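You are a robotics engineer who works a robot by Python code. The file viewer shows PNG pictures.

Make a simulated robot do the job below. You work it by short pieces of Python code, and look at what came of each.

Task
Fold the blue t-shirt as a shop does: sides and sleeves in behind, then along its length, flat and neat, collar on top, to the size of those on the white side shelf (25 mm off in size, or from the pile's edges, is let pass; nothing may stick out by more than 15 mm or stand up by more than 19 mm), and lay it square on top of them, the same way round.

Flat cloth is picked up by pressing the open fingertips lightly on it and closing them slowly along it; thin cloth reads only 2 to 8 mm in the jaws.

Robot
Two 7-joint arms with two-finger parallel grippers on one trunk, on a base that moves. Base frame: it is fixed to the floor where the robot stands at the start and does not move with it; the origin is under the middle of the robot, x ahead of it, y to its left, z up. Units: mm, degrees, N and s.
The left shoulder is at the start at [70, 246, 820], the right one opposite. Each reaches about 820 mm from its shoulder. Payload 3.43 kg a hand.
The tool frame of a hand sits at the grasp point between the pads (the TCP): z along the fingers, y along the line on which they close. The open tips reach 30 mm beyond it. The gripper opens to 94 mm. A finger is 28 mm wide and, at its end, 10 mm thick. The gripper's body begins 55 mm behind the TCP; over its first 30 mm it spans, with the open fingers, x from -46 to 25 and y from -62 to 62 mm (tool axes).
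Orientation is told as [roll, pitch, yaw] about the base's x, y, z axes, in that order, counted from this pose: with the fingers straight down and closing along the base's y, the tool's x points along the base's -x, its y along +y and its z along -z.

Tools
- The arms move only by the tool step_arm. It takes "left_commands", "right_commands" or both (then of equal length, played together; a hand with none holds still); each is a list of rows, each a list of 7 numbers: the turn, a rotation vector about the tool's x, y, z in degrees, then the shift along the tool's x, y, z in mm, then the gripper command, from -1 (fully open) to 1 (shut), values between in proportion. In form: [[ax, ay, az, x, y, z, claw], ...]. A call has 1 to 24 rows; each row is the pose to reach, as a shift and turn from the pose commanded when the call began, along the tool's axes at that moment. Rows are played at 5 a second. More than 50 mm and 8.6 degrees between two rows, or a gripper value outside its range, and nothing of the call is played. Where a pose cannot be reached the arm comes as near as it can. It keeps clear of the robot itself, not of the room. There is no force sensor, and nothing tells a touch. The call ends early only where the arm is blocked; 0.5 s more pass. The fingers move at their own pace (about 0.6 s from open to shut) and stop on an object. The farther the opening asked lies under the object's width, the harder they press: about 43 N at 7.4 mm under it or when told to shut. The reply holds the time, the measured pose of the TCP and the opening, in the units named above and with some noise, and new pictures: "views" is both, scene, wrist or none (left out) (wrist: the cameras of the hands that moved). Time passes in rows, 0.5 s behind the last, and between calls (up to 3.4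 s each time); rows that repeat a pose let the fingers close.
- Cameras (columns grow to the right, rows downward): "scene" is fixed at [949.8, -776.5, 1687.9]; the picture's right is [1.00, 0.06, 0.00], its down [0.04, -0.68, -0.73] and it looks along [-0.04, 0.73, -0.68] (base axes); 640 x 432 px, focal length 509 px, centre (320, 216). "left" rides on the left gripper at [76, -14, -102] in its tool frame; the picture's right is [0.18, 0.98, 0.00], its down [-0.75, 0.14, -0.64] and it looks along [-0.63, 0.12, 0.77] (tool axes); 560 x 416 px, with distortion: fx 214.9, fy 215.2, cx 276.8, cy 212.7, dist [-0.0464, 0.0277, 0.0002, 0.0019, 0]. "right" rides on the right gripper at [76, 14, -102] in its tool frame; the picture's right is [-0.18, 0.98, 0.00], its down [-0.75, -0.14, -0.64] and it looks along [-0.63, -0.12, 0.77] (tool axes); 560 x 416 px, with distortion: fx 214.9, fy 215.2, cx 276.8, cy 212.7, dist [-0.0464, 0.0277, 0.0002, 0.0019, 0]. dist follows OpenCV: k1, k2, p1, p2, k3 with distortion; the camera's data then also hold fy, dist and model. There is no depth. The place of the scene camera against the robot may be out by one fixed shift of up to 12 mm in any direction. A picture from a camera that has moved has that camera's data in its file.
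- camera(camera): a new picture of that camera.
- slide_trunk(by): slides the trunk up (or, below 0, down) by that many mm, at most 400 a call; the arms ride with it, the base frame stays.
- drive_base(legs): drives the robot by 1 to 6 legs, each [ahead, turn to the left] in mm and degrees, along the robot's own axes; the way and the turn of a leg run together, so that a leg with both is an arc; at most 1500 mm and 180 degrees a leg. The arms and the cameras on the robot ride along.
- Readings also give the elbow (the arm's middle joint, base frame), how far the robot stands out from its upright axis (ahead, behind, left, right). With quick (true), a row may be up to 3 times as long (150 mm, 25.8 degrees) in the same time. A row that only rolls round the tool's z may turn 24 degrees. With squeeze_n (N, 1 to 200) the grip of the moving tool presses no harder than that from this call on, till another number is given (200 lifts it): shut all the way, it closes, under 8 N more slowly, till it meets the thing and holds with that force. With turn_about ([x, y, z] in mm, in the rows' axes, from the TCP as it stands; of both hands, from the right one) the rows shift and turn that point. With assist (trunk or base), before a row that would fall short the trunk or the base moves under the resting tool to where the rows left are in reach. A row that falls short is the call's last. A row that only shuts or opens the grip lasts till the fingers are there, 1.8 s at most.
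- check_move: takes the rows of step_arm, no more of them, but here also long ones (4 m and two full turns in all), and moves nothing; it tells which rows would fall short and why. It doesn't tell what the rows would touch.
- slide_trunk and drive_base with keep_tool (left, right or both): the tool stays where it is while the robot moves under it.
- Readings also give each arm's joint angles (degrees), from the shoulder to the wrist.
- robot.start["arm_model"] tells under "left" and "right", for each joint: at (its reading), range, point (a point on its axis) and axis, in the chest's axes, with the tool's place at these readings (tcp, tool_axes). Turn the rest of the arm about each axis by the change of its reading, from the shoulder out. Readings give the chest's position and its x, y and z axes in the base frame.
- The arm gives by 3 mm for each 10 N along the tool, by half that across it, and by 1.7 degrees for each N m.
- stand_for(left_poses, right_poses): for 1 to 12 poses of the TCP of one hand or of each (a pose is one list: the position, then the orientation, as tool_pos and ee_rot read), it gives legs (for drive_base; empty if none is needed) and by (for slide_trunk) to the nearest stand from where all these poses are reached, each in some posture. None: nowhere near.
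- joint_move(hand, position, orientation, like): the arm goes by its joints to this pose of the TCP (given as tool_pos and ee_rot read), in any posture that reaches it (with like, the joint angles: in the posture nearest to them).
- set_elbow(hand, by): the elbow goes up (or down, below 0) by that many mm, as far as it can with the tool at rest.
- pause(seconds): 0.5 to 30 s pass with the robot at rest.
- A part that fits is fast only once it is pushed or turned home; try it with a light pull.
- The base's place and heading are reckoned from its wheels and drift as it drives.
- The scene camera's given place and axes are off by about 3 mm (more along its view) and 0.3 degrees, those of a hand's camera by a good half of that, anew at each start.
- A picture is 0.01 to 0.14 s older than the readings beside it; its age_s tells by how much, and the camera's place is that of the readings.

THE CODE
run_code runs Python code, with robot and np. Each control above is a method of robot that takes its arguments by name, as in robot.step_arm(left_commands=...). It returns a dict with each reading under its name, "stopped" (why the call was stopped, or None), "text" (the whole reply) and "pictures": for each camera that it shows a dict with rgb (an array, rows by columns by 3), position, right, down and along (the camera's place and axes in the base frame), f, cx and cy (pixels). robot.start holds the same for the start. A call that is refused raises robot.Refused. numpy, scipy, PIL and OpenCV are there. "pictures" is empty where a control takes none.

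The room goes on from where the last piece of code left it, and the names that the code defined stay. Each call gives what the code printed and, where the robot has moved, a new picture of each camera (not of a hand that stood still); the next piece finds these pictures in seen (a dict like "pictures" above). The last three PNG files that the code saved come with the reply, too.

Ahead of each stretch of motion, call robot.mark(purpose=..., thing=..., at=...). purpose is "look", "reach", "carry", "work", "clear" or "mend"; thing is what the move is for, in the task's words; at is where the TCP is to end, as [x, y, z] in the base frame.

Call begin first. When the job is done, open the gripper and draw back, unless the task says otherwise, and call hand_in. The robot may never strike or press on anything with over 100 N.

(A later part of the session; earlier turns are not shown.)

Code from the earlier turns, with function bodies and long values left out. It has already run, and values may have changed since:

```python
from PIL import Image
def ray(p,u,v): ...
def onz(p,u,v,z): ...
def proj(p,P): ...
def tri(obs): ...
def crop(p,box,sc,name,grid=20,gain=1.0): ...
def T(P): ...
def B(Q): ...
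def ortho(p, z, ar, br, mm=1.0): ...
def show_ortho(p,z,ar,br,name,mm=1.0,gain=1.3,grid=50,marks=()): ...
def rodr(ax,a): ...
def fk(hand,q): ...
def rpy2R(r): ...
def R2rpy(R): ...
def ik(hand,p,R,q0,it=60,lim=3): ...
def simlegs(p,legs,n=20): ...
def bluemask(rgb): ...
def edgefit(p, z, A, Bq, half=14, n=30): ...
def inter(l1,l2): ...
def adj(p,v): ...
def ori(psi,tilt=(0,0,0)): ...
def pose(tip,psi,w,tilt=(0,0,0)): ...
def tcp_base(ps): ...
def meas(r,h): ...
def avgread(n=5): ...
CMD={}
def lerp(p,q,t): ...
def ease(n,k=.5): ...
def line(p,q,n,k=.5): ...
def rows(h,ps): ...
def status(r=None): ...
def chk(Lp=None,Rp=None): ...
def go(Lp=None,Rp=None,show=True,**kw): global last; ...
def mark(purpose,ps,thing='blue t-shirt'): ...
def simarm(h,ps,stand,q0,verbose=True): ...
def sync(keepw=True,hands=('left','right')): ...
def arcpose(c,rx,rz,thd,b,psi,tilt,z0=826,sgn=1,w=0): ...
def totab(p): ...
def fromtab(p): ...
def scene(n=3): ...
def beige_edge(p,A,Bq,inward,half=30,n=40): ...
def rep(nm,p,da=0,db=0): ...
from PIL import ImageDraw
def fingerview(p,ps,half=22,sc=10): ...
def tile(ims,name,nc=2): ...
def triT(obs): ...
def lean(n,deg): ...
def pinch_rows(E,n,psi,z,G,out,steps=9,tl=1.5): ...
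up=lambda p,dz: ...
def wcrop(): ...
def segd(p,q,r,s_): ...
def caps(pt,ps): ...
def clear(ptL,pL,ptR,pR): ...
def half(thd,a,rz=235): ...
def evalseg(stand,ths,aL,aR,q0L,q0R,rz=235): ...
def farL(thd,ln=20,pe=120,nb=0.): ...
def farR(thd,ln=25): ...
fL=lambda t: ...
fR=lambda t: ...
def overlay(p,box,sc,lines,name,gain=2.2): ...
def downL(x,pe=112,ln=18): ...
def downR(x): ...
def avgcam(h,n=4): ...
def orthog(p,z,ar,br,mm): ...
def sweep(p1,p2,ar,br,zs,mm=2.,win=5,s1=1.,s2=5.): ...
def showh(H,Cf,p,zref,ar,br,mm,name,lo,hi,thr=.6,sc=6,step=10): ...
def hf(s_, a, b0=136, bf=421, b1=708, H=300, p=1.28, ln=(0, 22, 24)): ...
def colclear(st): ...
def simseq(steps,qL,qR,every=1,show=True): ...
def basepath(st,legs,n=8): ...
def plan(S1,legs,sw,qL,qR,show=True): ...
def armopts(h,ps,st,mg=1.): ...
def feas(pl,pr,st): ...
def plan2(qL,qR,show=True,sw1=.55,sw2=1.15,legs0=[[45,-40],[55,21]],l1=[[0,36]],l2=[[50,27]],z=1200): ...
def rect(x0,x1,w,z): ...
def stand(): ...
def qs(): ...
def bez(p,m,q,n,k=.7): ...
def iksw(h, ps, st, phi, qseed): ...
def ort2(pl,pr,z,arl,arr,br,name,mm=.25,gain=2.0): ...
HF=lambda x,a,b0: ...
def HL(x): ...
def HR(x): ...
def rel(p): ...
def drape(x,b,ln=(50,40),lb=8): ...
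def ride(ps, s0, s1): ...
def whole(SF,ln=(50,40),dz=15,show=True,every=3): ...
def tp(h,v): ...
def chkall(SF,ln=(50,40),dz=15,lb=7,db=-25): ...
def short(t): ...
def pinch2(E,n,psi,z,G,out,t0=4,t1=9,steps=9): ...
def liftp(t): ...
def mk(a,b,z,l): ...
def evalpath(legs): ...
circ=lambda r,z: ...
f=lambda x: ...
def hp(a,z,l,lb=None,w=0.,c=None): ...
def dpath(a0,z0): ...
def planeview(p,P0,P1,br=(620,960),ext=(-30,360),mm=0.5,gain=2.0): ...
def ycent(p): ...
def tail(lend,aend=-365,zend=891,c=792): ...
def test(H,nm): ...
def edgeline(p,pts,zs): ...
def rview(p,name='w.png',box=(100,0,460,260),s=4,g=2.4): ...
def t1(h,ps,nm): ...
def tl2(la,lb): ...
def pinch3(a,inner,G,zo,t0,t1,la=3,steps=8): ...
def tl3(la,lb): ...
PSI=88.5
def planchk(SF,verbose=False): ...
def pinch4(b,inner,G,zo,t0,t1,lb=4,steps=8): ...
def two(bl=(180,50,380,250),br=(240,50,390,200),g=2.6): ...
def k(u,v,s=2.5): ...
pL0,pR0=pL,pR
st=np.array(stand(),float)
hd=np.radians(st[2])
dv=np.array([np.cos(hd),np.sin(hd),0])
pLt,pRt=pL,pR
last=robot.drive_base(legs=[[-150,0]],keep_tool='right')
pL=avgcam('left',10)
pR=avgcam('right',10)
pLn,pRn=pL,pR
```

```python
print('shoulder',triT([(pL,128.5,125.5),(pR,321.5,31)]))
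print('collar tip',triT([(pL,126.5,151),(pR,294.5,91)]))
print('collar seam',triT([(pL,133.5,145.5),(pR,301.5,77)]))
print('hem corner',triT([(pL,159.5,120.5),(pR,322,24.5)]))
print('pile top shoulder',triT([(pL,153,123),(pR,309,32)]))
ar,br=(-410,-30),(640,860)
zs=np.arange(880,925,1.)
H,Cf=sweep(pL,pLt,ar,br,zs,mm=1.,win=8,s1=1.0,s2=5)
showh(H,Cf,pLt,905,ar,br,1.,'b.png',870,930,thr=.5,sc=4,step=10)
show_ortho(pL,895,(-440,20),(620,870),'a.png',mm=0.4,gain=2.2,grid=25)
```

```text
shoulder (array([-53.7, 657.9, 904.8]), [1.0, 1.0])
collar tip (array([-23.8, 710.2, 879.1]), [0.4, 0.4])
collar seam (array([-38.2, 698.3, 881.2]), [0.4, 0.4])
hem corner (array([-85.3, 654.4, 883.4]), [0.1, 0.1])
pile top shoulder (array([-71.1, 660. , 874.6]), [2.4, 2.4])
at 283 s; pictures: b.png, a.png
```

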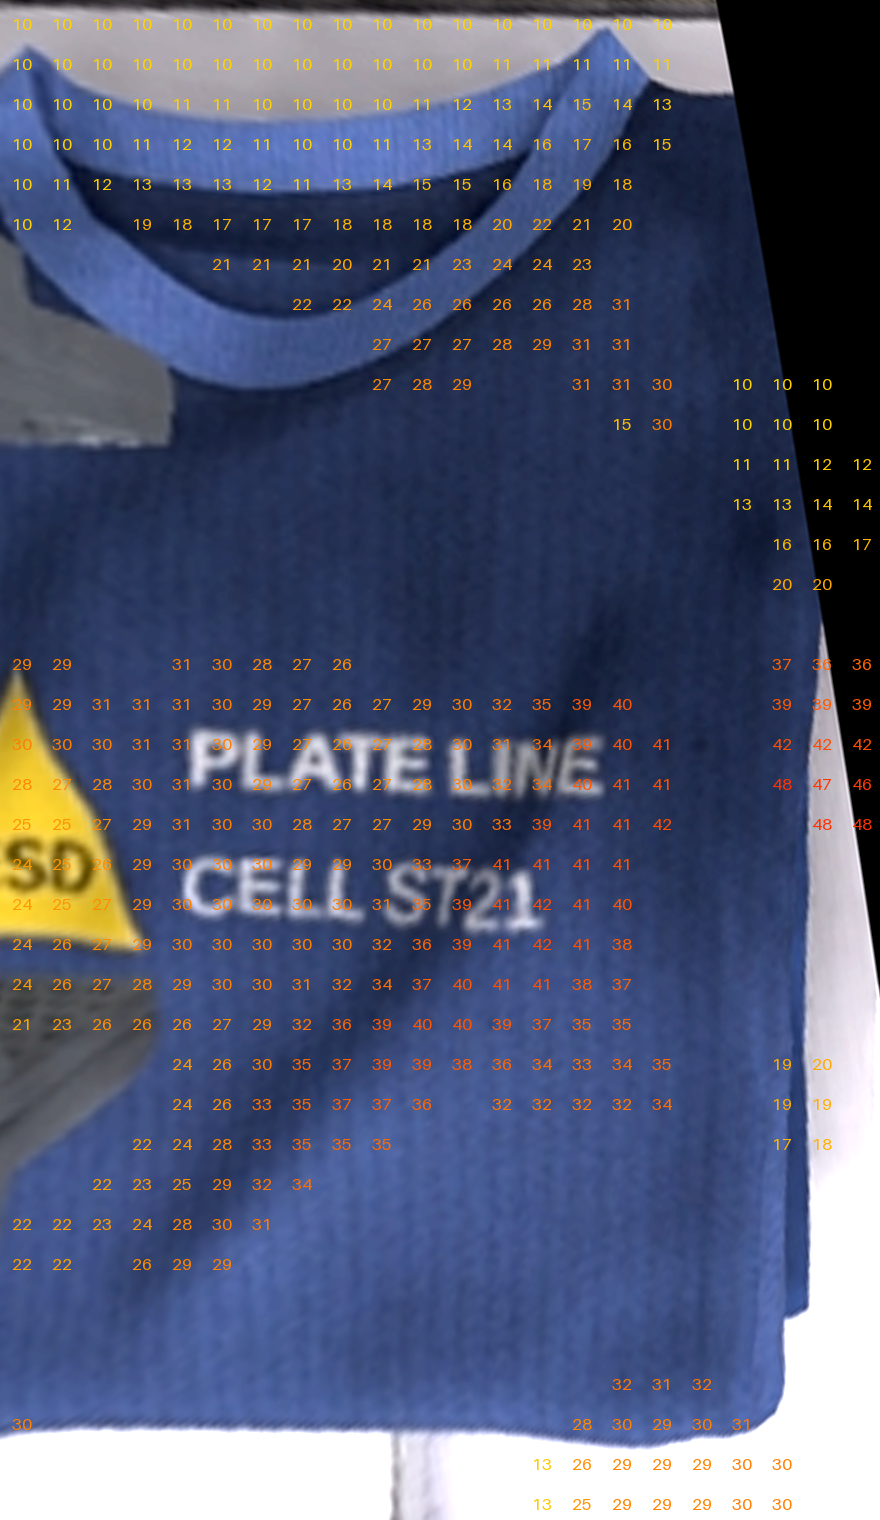

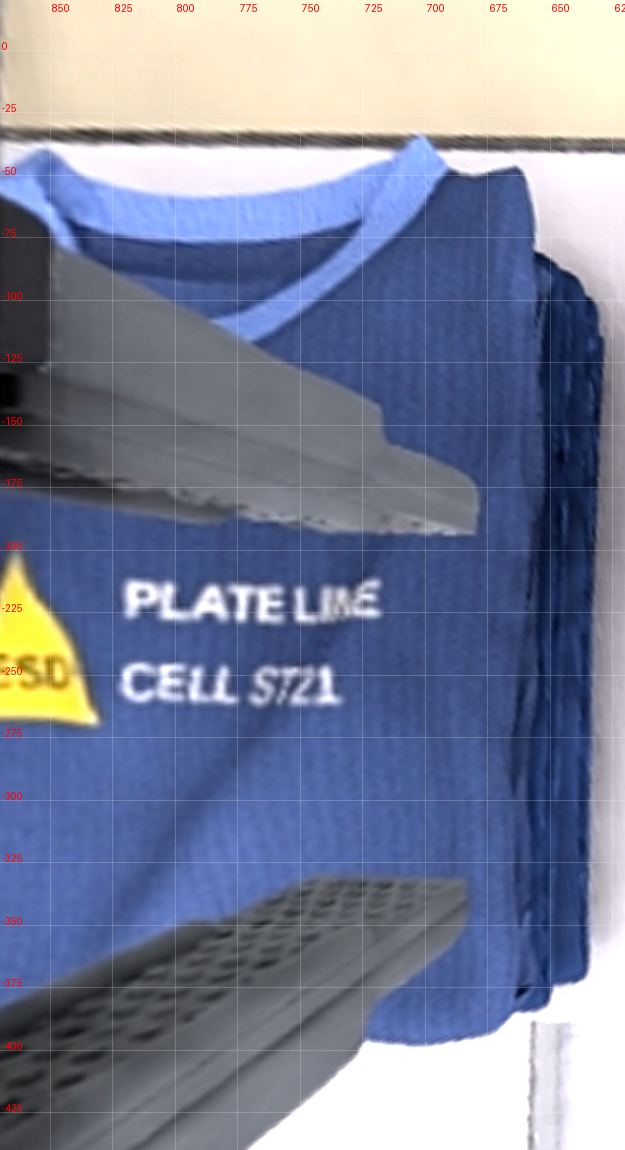

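```python
C=np.array([-312,704.]); dd=np.array([-.5,-.866])
P1=pose((*C,925),53,50); P2=pose((*C,890),53,50); P3=pose((*(C+8*dd),890),53,50)
path=bez(CMD['left'],(-295,690,1020),P1,8,.7)+line(P1,P2,4)
print(chk(path+line(P2,P3,3),None))
mark('reach',P2); go(path)
pRp=avgcam('right',6); pLp=avgcam('left',4)
mark('work',P3); go(line(P2,P3,3))
pR=avgcam('right',6); pL=avgcam('left',4)
ims=[Image.fromarray(np.clip(p['rgb']*2.6,0,255).astype(np.uint8)).crop((320,0,440,150)).resize((600,750),Image.BICUBIC) for p in (pRn,pRp,pR)]
tile(ims,'a.png',3)
tile([Image.fromarray(np.clip(p['rgb']*1.8,0,255).astype(np.uint8)).resize((896,666),Image.BICUBIC) for p in (pLp,pL)],'b.png')
```

```text
every row is in reach
None
NOTE ["left joints allow a turn about the tool's z of: [260.0, -90.0]"]
left tip [-310.1  703.9  891.1] cmd [-312.  704.  890.] w 50.1 zdir [ 0. -0. -1.] q [106, 45, 57, 127, -72, -78, 86] elbow [-614.  736. 1248.]
right tip [124.7 710.9 984.7] cmd [124.2 710.7 985. ] w 60.4 zdir [-0.72  0.07 -0.7 ] q [100, 55, 62, 72, -2, -96, 14] elbow [ 210.  380. 1224.]
base [-315.  304.] 68.5 chest z 1204.9 t 285.9 stopped None
NOTE ["left joints allow a turn about the tool's z of: [260.0, -90.0]"]
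left tip [-314.8  698.8  891.8] cmd [-316.   697.1  890. ] w 50.3 zdir [-0. -0. -1.] q [106, 45, 56, 128, -73, -78, 87] elbow [-621.  735. 1250.]
right tip [124.6 710.9 983.7] cmd [124.2 710.7 985. ] w 60.4 zdir [-0.72  0.07 -0.7 ] q [100, 55, 62, 72, -2, -96, 14] elbow [ 210.  380. 1224.]
base [-315.  305.] 68.5 chest z 1204.8 t 286.9 stopped None
at 287 s; pictures: scene, left, a.png, b.png
```

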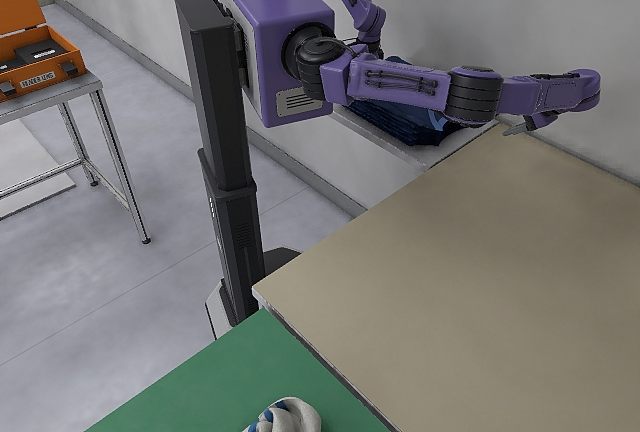

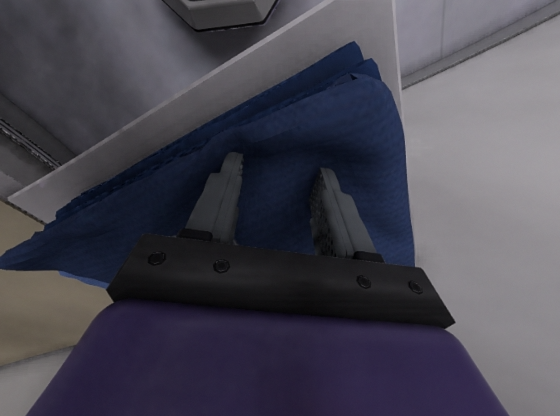

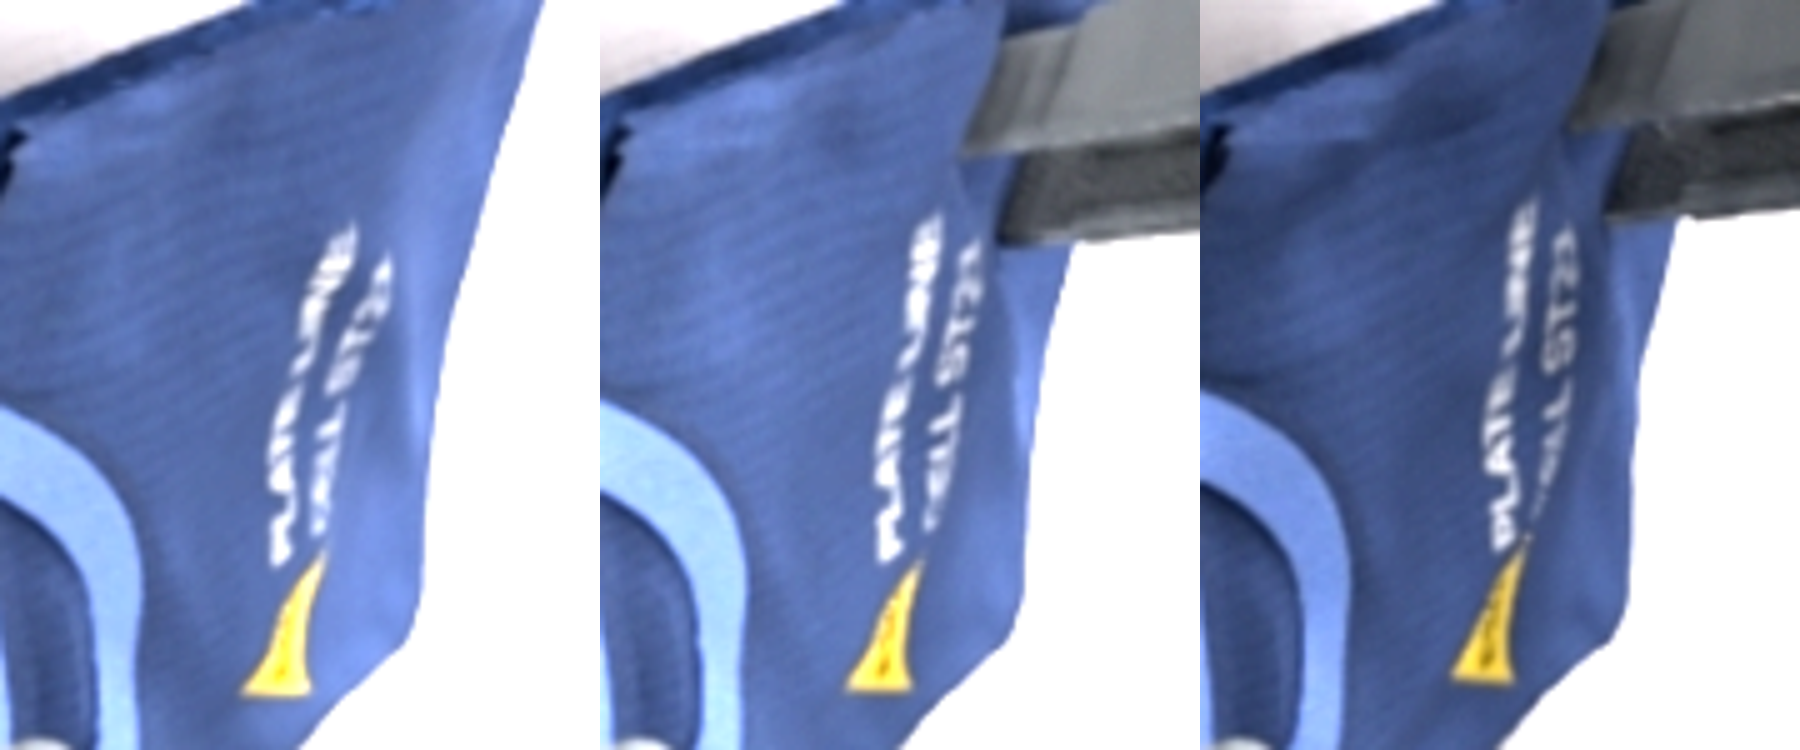

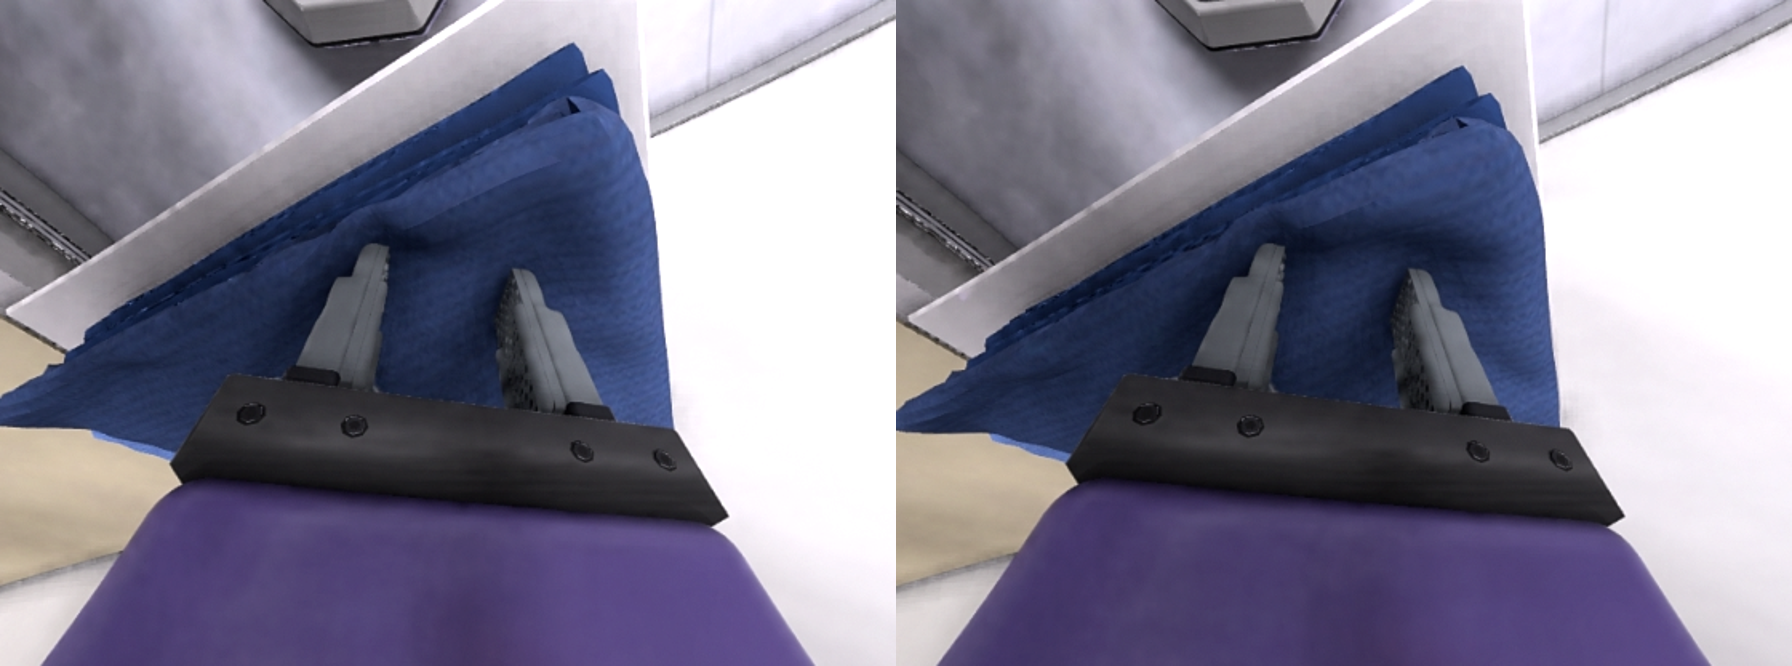

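```python
P4=up(P3,35) if False else (P3[0]+np.array([0,0,35.]),P3[1],50.)
Lq=pose((-200,735,1060),PSI,94)
path=line(P3,P4,3,.3)+bez(P4,(-305,700,1030),Lq,8,.5)
print(chk(path,None))
mark('clear',Lq); go(path)
pL=avgcam('left',16); pR=avgcam('right',16)
ims=[Image.fromarray(np.clip(p['rgb']*2.6,0,255).astype(np.uint8)).crop((290,0,440,150)).resize((750,750),Image.BICUBIC) for p in (pRn,pR)]
tile(ims,'a.png',2)
ar,br=(-410,-10),(640,940)
zs=np.arange(875,925,1.)
H,Cf=sweep(pL,pR,ar,br,zs,mm=1.,win=8,s1=1.3,s2=5)
showh(H,Cf,pL,902,ar,br,1.,'b.png',870,930,thr=.4,sc=4,step=10)
show_ortho(pL,898,(-440,20),(620,970),'c.png',mm=0.4,gain=2.0,grid=25)
```

```text
every row is in reach
None
NOTE ["left joints allow a turn about the tool's z of: [340.0, -110.0]"]
left tip [-198.5  734.2 1058.9] cmd [-200.  735. 1060.] w 94.1 zdir [ 0.  0. -1.] q [125, 24, 66, 105, -35, -90, 116] elbow [-525.  713. 1347.]
right tip [124.3 711.  983.8] cmd [124.2 710.7 985. ] w 60.4 zdir [-0.72  0.07 -0.7 ] q [100, 55, 62, 72, -2, -96, 14] elbow [ 210.  380. 1224.]
base [-315.  304.] 68.5 chest z 1204.8 t 289.9 stopped None
at 290 s; pictures: scene, left, a.png, b.png, c.png
```

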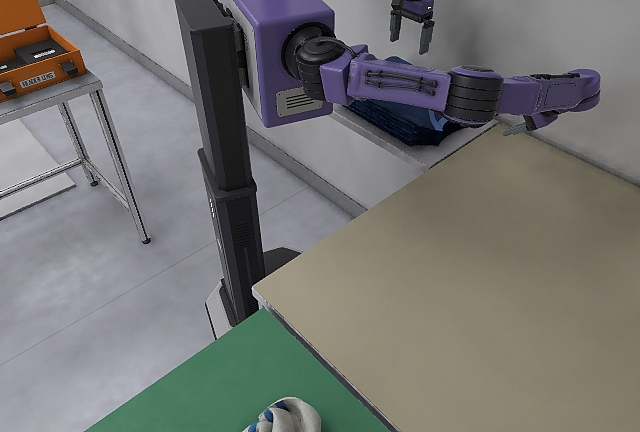

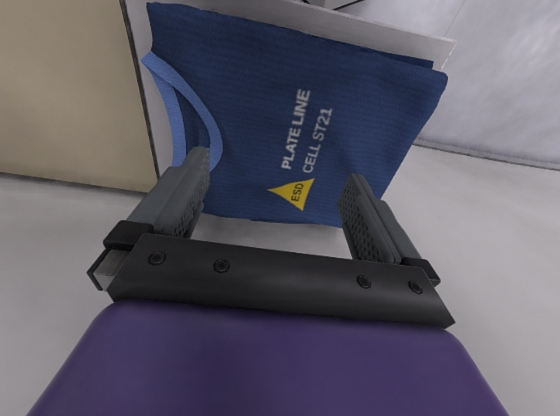

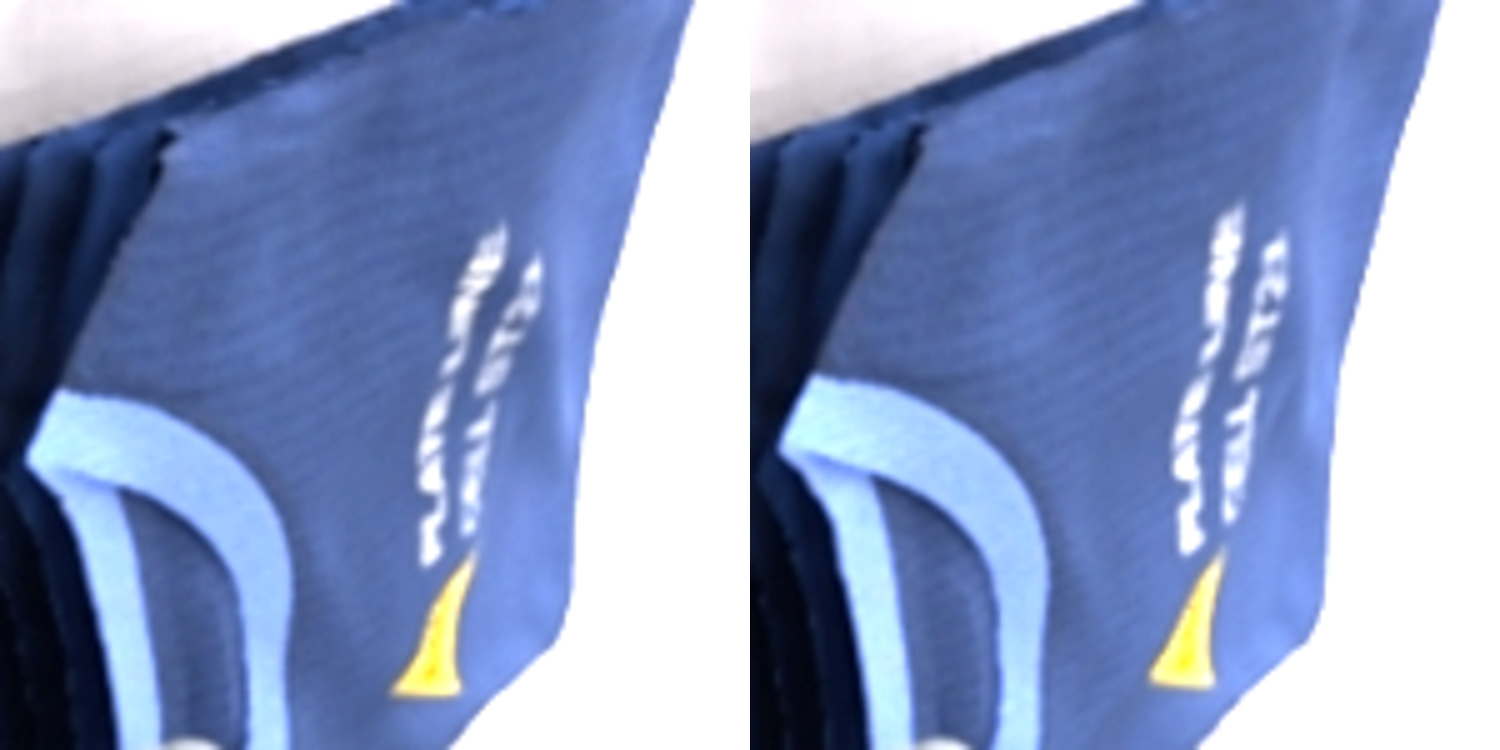

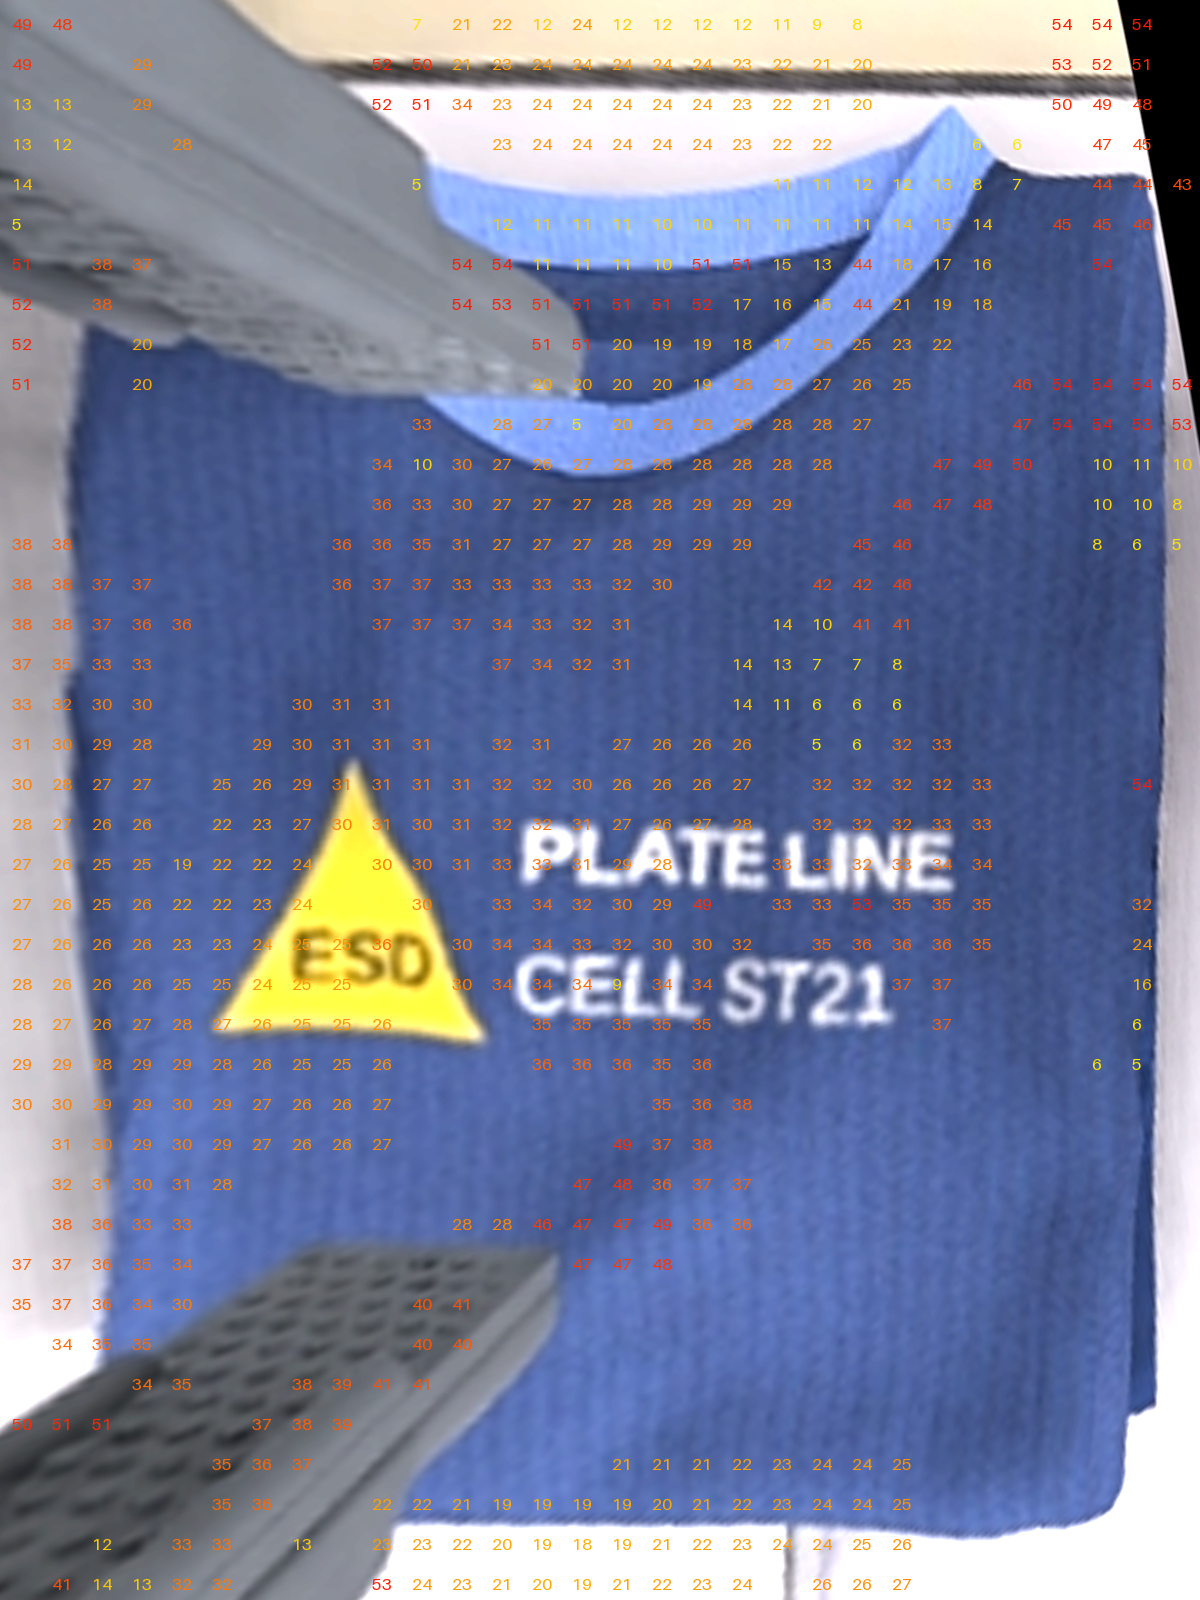

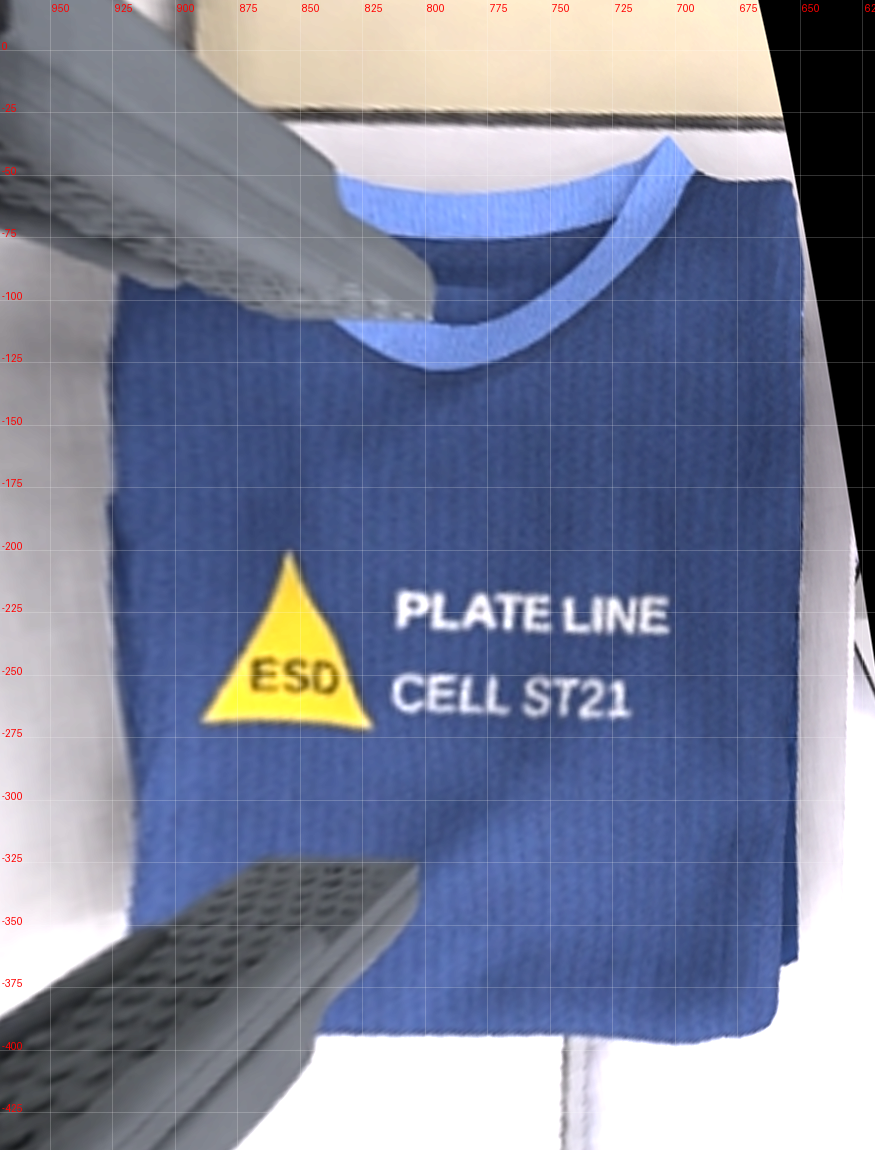

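```python
ims=[]
for n in ('pL0','pLt','pL','pR0','pR'):
    show_ortho(globals()[n],890,(-410,-30),(880,960),'t.png',mm=0.3,gain=2.2,grid=10)
    im=Image.open('t.png').copy(); ImageDraw.Draw(im).text((100,1230),n,fill=(255,255,0),font_size=22); ims.append(im)
tile(ims,'a.png',5)
crop(pL,(195,195,350,240),9,'b.png',gain=2.2,grid=10)
crop(pL0,(300,160,560,205),6,'c.png',gain=2.2,grid=10)
```

```text
at 290 s; pictures: a.png, b.png, c.png
```

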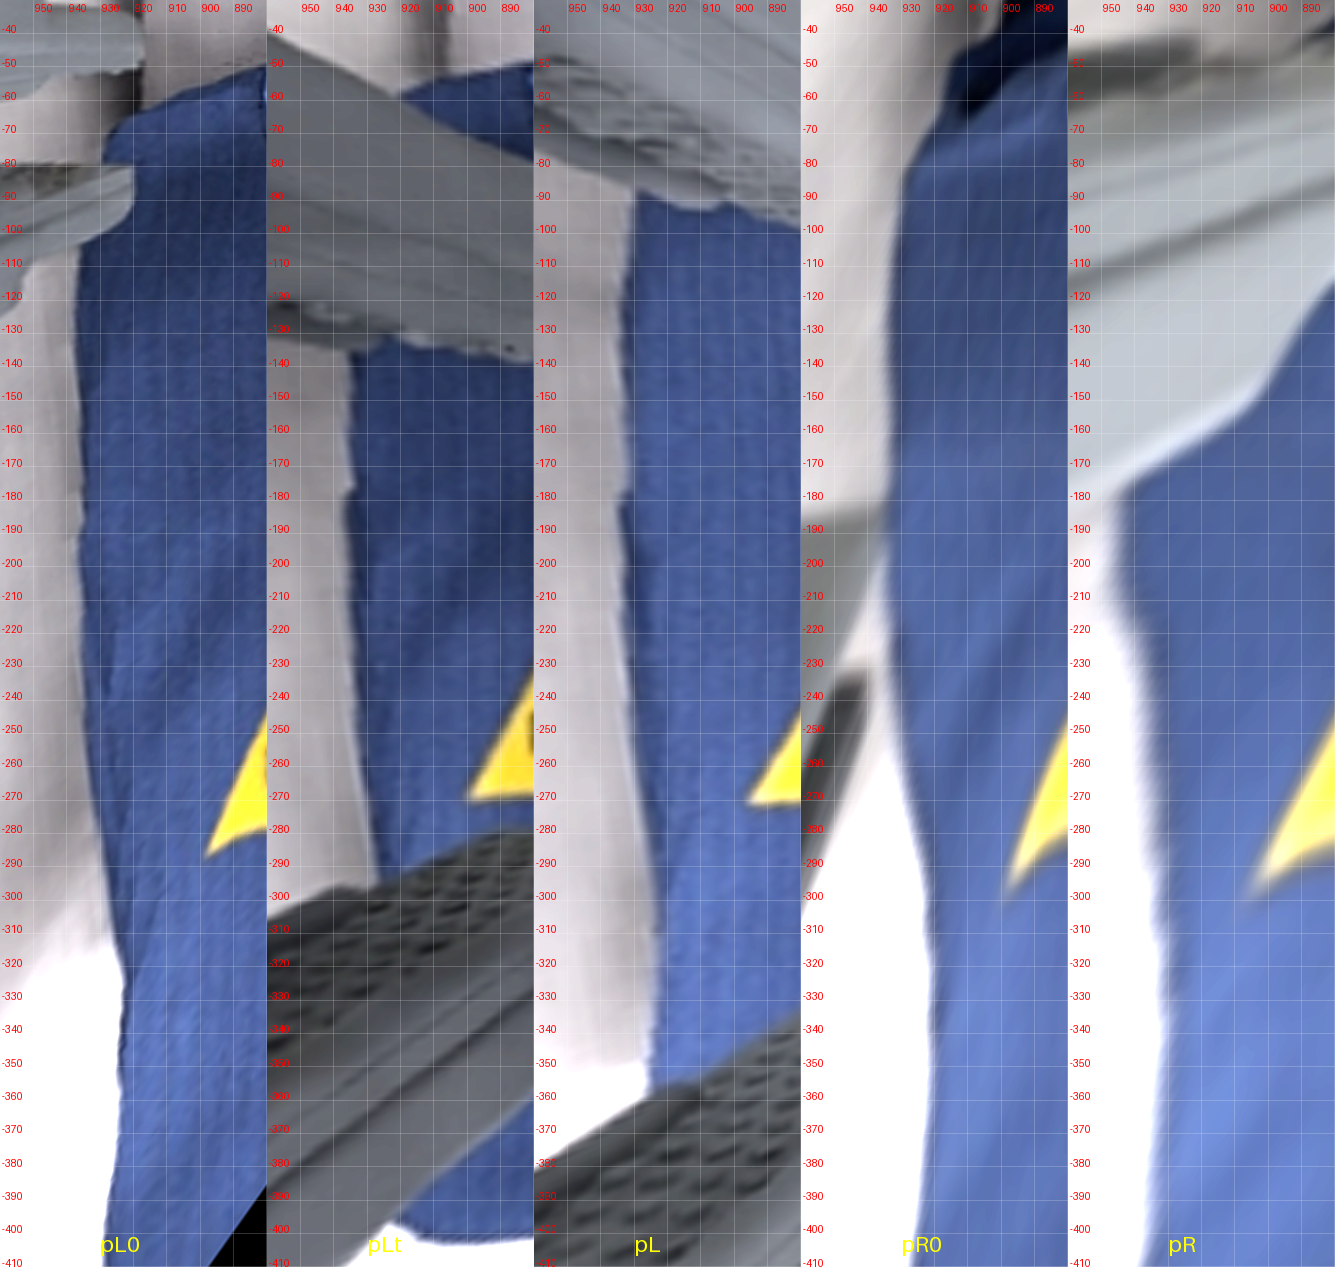

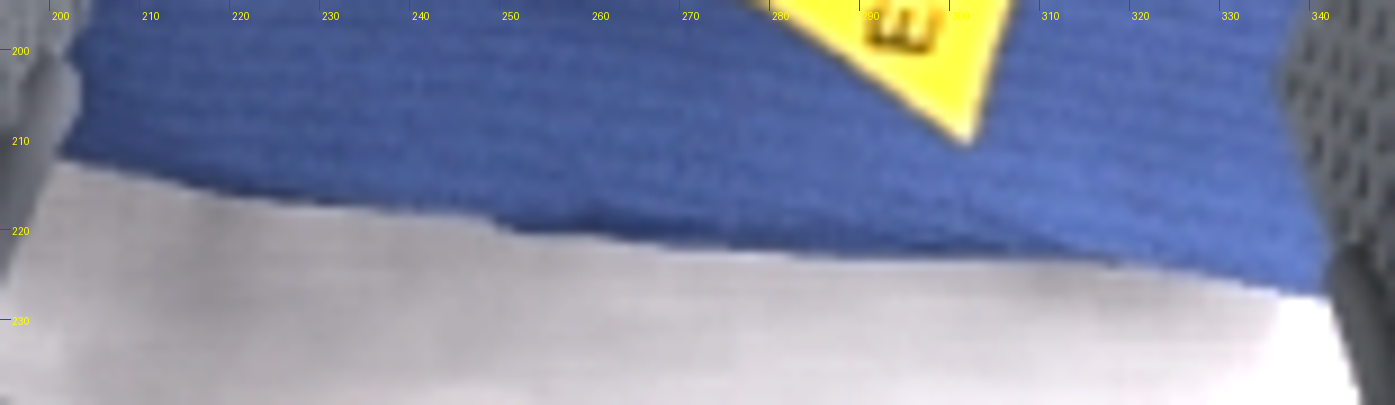

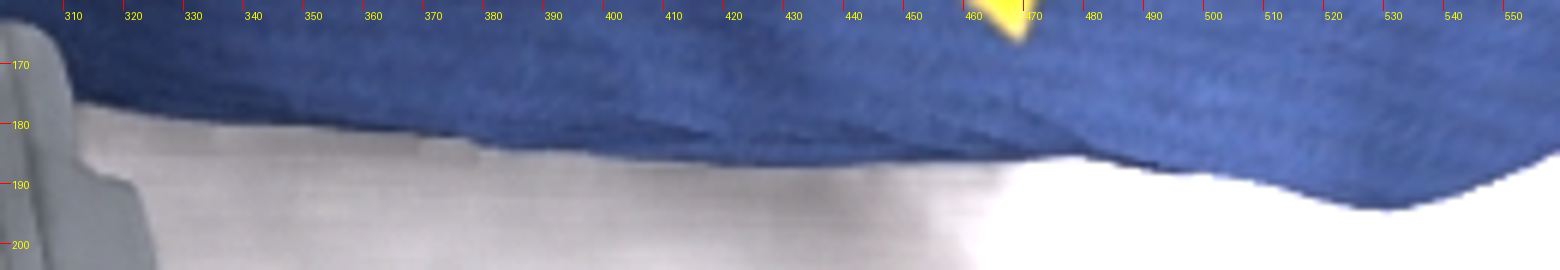

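```python
import matplotlib; matplotlib.use('Agg'); import matplotlib.pyplot as plt
def sil(p,z,ar=(-400,-60),br=(890,990),mm=.25):
    o=ortho(p,z,ar,br,mm).astype(float); r=o[...,0]
    out=[]
    for i in range(0,o.shape[0],4):
        row=r[max(i-4,0):i+5].mean(0); rb=(o[max(i-4,0):i+5,:,2]-o[max(i-4,0):i+5,:,0]).mean(0)
        js=np.where(rb>18)[0]
        if len(js)==0 or js[0]<30: out.append((ar[1]-i*mm,np.nan)); continue
        j=js[0]; hi=row[j-28:j-18].mean(); lo=row[j+8:j+16].mean() if j+16<len(row) else np.nan
        if not hi-lo>35: out.append((ar[1]-i*mm,np.nan)); continue
        seg=row[j-20:j+14]; kk=np.where(seg<(hi+lo)/2)[0]
        out.append((ar[1]-i*mm,br[1]-(j-20+kk[0])*mm if len(kk) else np.nan))
    return np.array(out)
fig,ax=plt.subplots(3,1,figsize=(13,13))
for x,z in zip(ax,(884,893,902)):
    for n in('pL0','pLt','pR0','pRt','pL','pR'):
        s=sil(globals()[n],z); x.plot(s[:,0],s[:,1],label=n,ls='--' if n in('pL','pR') else '-')
    x.set_title('z=%d'%z); x.set_ylim(905,960); x.grid(); x.legend(ncol=6)
plt.tight_layout(); plt.savefig('a.png',dpi=90)
```

```text
Traceback (most recent call last):
  File "code170", line 1, in <module>
    import matplotlib; matplotlib.use('Agg'); import matplotlib.pyplot as plt
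    ^^^^^^^^^^^^^^^^^
ModuleNotFoundError: No module named 'matplotlib'
at 290 s; pictures: none, as the robot has not moved
```

```python
def sil(p,z,As,br=(890,990),mm=.25):
    out=[]
    for a in As:
        o=ortho(p,z,(a-3,a+3),br,mm).astype(float); row=o[...,0].mean(0); rb=(o[...,2]-o[...,0]).mean(0)
        js=np.where(rb>18)[0]
        if len(js)==0 or js[0]<45: out.append(np.nan); continue
        j=js[0]; hi=row[j-44:j-30].mean(); lo=row[j+12:j+24].mean()
        if not hi-lo>35: out.append(np.nan); continue
        kk=np.where(row[j-30:j+20]<(hi+lo)/2)[0]
        out.append(br[1]-(j-30+kk[0])*mm if len(kk) else np.nan)
    return np.array(out)
As=np.arange(-90,-380,-20)
np.set_printoptions(linewidth=200,suppress=True)
for z in (884,893,902):
    print('z',z,'   ',As.astype(float))
    for n in('pL0','pLt','pR0','pRt','pL','pR'): print('%-8s'%n,sil(globals()[n],z,As).round(1))
```

```text
z 884     [ -90. -110. -130. -150. -170. -190. -210. -230. -250. -270. -290. -310. -330. -350. -370.]
pL0      [923.5 940.5 942.  941.  940.5 939.5 940.2 940.  939.2 937.5 933.5 931.5 927.5 928.5 928.2]
code171:7: RuntimeWarning: Mean of empty slice.
  j=js[0]; hi=row[j-44:j-30].mean(); lo=row[j+12:j+24].mean()
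pLt      [  nan   nan   nan 940.2 939.8 941.8 940.8 939.2 938.5 935.5 932.8   nan   nan   nan   nan]
pR0      [934.  937.  939.2 939.5 938.8 940.    nan 939.    nan 935.5 933.  929.2 928.5 927.5 927.5]
pRt      [  nan   nan   nan 902.  918.8 951.2 956.  948.8 946.5 945.8 944.5 943.8 942.  941.8 943. ]
pL       [935.8 938.  939.5 938.2 936.8 939.8 938.5 937.5 936.2 933.8 931.  929.5 928.5 930.5   nan]
pR       [  nan   nan   nan 905.2 925.2 953.2 955.8 952.5 947.  946.2 944.  942.5 942.5 942.8 943.8]
z 893     [ -90. -110. -130. -150. -170. -190. -210. -230. -250. -270. -290. -310. -330. -350. -370.]
pL0      [918.2 934.5 935.5 934.  933.5 934.5 933.2 933.2 932.5 929.5 926.2 923.2 922.  922.8 923.5]
pLt      [  nan   nan   nan 932.5 932.2 934.  933.2 931.8 930.5 927.2 925.    nan   nan   nan   nan]
pR0      [928.2 930.5 931.2 930.5 931.5   nan 930.5   nan 927.  924.5 921.  919.8 920.  920.  921.8]
pRt      [  nan   nan   nan 901.2 933.2 941.5 934.5 932.2 931.2 930.2 929.5 927.8 927.5 929.8 931.8]
pL       [  nan 929.2 931.2 930.  928.8 931.5 930.2 929.2 928.2 925.2 922.5 921.2 921.2 923.    nan]
pR       [  nan   nan   nan 906.8 937.2 940.8 938.2 932.8 932.  930.  929.  928.  928.2 930.  932. ]
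z 902     [ -90. -110. -130. -150. -170. -190. -210. -230. -250. -270. -290. -310. -330. -350. -370.]
pL0      [913.8 928.5 928.8 927.8 927.2 928.  927.2 926.5 924.8 921.  918.8 915.5 917.  917.  920. ]
pLt      [  nan   nan   nan 925.  924.5 926.2 925.5 924.  922.5 919.5   nan   nan   nan   nan   nan]
pR0      [922.  923.2 922.2 923.    nan 922.2   nan 918.5 915.8 913.  911.8 912.  913.  914.8 917.5]
pRt      [  nan   nan   nan 915.2 927.  920.2 918.2 916.8 915.8 915.2 913.8 913.8 916.8 917.8 918.5]
pL       [  nan 921.  923.  922.  920.8 923.2 922.2 921.  920.  917.  914.  912.2 913.2   nan   nan]
pR       [  nan   nan   nan 920.2 926.  924.  918.5 917.8 916.  915.2 914.2 914.2 916.2 918.8 919.5]
at 290 s; pictures: none, as the robot has not moved
```

```python
st=stand()
Lk=pose((-205,882,1130),PSI,94)
path=line(CMD['left'],Lk,6)
Pp=pose((-205,880,890),PSI,80,tl3(0,4))
print(chk(path,None))
r=simseq([(l,CMD['right'],st) for l in path+line(Lk,Pp,8)],*qs(),2)
```

```text
every row is in reach
None
0 [-201.  753. 1068.] [-315  304   68 1205] e0/0 d284 w142 c228 [124, 26, 65, 102, -34, -92, 113] [100, 54, 63, 71, -2, -96, 14]
2 [-202.  808. 1095.] [-315  304   68 1205] e0/0 d303 w86 c228 [123, 25, 66, 90, -30, -99, 107] [100, 54, 63, 71, -2, -96, 14]
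4 [-204.  864. 1122.] [-315  304   68 1205] e0/0 d331 w31 c228 [122, 22, 66, 76, -26, -106, 100] [100, 54, 63, 71, -2, -96, 14]
6 [-205.  882. 1110.] [-315  304   68 1205] e0/0 d334 w14 c228 [119, 21, 66, 72, -27, -105, 98] [100, 54, 63, 71, -2, -96, 14]
8 [-205.  881. 1047.] [-315  304   68 1205] e0/0 d316 w16 c228 [115, 23, 64, 77, -36, -96, 97] [100, 54, 63, 71, -2, -96, 14]
10 [-205.  881.  973.] [-315  304   68 1205] e0/0 d306 w18 c228 [108, 23, 62, 80, -47, -86, 96] [100, 54, 63, 71, -2, -96, 14]
12 [-205.  880.  910.] [-315  304   68 1205] e0/0 d304 w20 c228 [102, 22, 60, 79, -54, -79, 95] [100, 54, 63, 71, -2, -96, 14]
13 [-205.  880.  890.] [-315  304   68 1205] e0/0 d303 w21 c228 [100, 21, 59, 79, -57, -76, 95] [100, 54, 63, 71, -2, -96, 14]
at 290 s; pictures: scene
```

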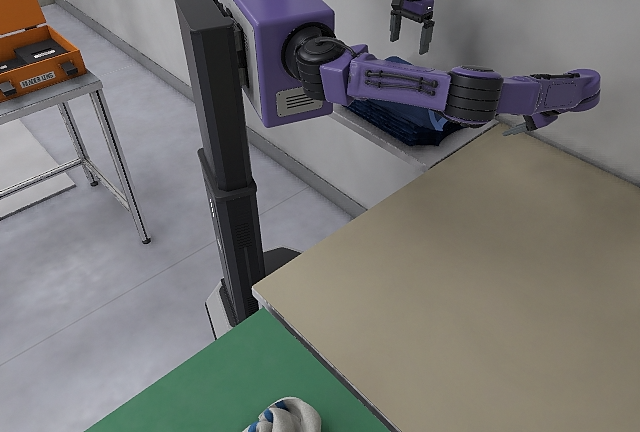

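```python
pLu,pRu=pL,pR
mark('look',Lk); go(path)
pL=avgcam('left',16); pLk=pL
print(T(pL['position']))
show_ortho(pL,890,(-410,-30),(800,970),'a.png',mm=0.3,gain=2.2,grid=10)
Image.fromarray(np.clip(pL['rgb']*2.0,0,255).astype(np.uint8)).crop((160,0,460,170)).resize((1500,850),Image.BICUBIC).save('b.png')
for z in (884,893,902):
    print('z',z,'   ',As.astype(float))
    for n in('pLk','pLu','pRu'): print('%-8s'%n,sil(globals()[n],z,As).round(1))
```

```text
NOTE ["left joints allow a turn about the tool's z of: [310.0, -110.0]"]
left tip [-203.8  881.6 1128.6] cmd [-205.  882. 1130.] w 94.1 zdir [ 0. -0. -1.] q [121, 20, 66, 70, -24, -108, 99] elbow [-500.  720. 1338.]
right tip [124.4 710.9 983.9] cmd [124.2 710.7 985. ] w 60.4 zdir [-0.72  0.07 -0.7 ] q [100, 55, 62, 72, -2, -96, 14] elbow [ 210.  380. 1224.]
base [-315.  304.] 68.5 chest z 1202.9 t 291.6 stopped None
[-192.86104239  804.80914609 1264.2       ]
z 884     [ -90. -110. -130. -150. -170. -190. -210. -230. -250. -270. -290. -310. -330. -350. -370.]
pLk      [  nan   nan   nan   nan   nan   nan   nan   nan   nan   nan 924.5   nan 924.2 925.8 926.5]
pLu      [935.8 938.  939.5 938.2 936.8 939.8 938.5 937.5 936.2 933.8 931.  929.5 928.5 930.5   nan]
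pRu      [  nan   nan   nan 905.2 925.2 953.2 955.8 952.5 947.  946.2 944.  942.5 942.5 942.8 943.8]
z 893     [ -90. -110. -130. -150. -170. -190. -210. -230. -250. -270. -290. -310. -330. -350. -370.]
pLk      [  nan   nan   nan   nan   nan   nan   nan   nan   nan   nan 921.8   nan 921.8 923.2 923.5]
pLu      [  nan 929.2 931.2 930.  928.8 931.5 930.2 929.2 928.2 925.2 922.5 921.2 921.2 923.    nan]
pRu      [  nan   nan   nan 906.8 937.2 940.8 938.2 932.8 932.  930.  929.  928.  928.2 930.  932. ]
z 902     [ -90. -110. -130. -150. -170. -190. -210. -230. -250. -270. -290. -310. -330. -350. -370.]
pLk      [  nan   nan   nan   nan   nan   nan   nan   nan   nan   nan 919.  918.5 919.  920.5 919.2]
pLu      [  nan 921.  923.  922.  920.8 923.2 922.2 921.  920.  917.  914.  912.2 913.2   nan   nan]
pRu      [  nan   nan   nan 920.2 926.  924.  918.5 917.8 916.  915.2 914.2 914.2 916.2 918.8 919.5]
at 292 s; pictures: scene, left, a.png, b.png
```

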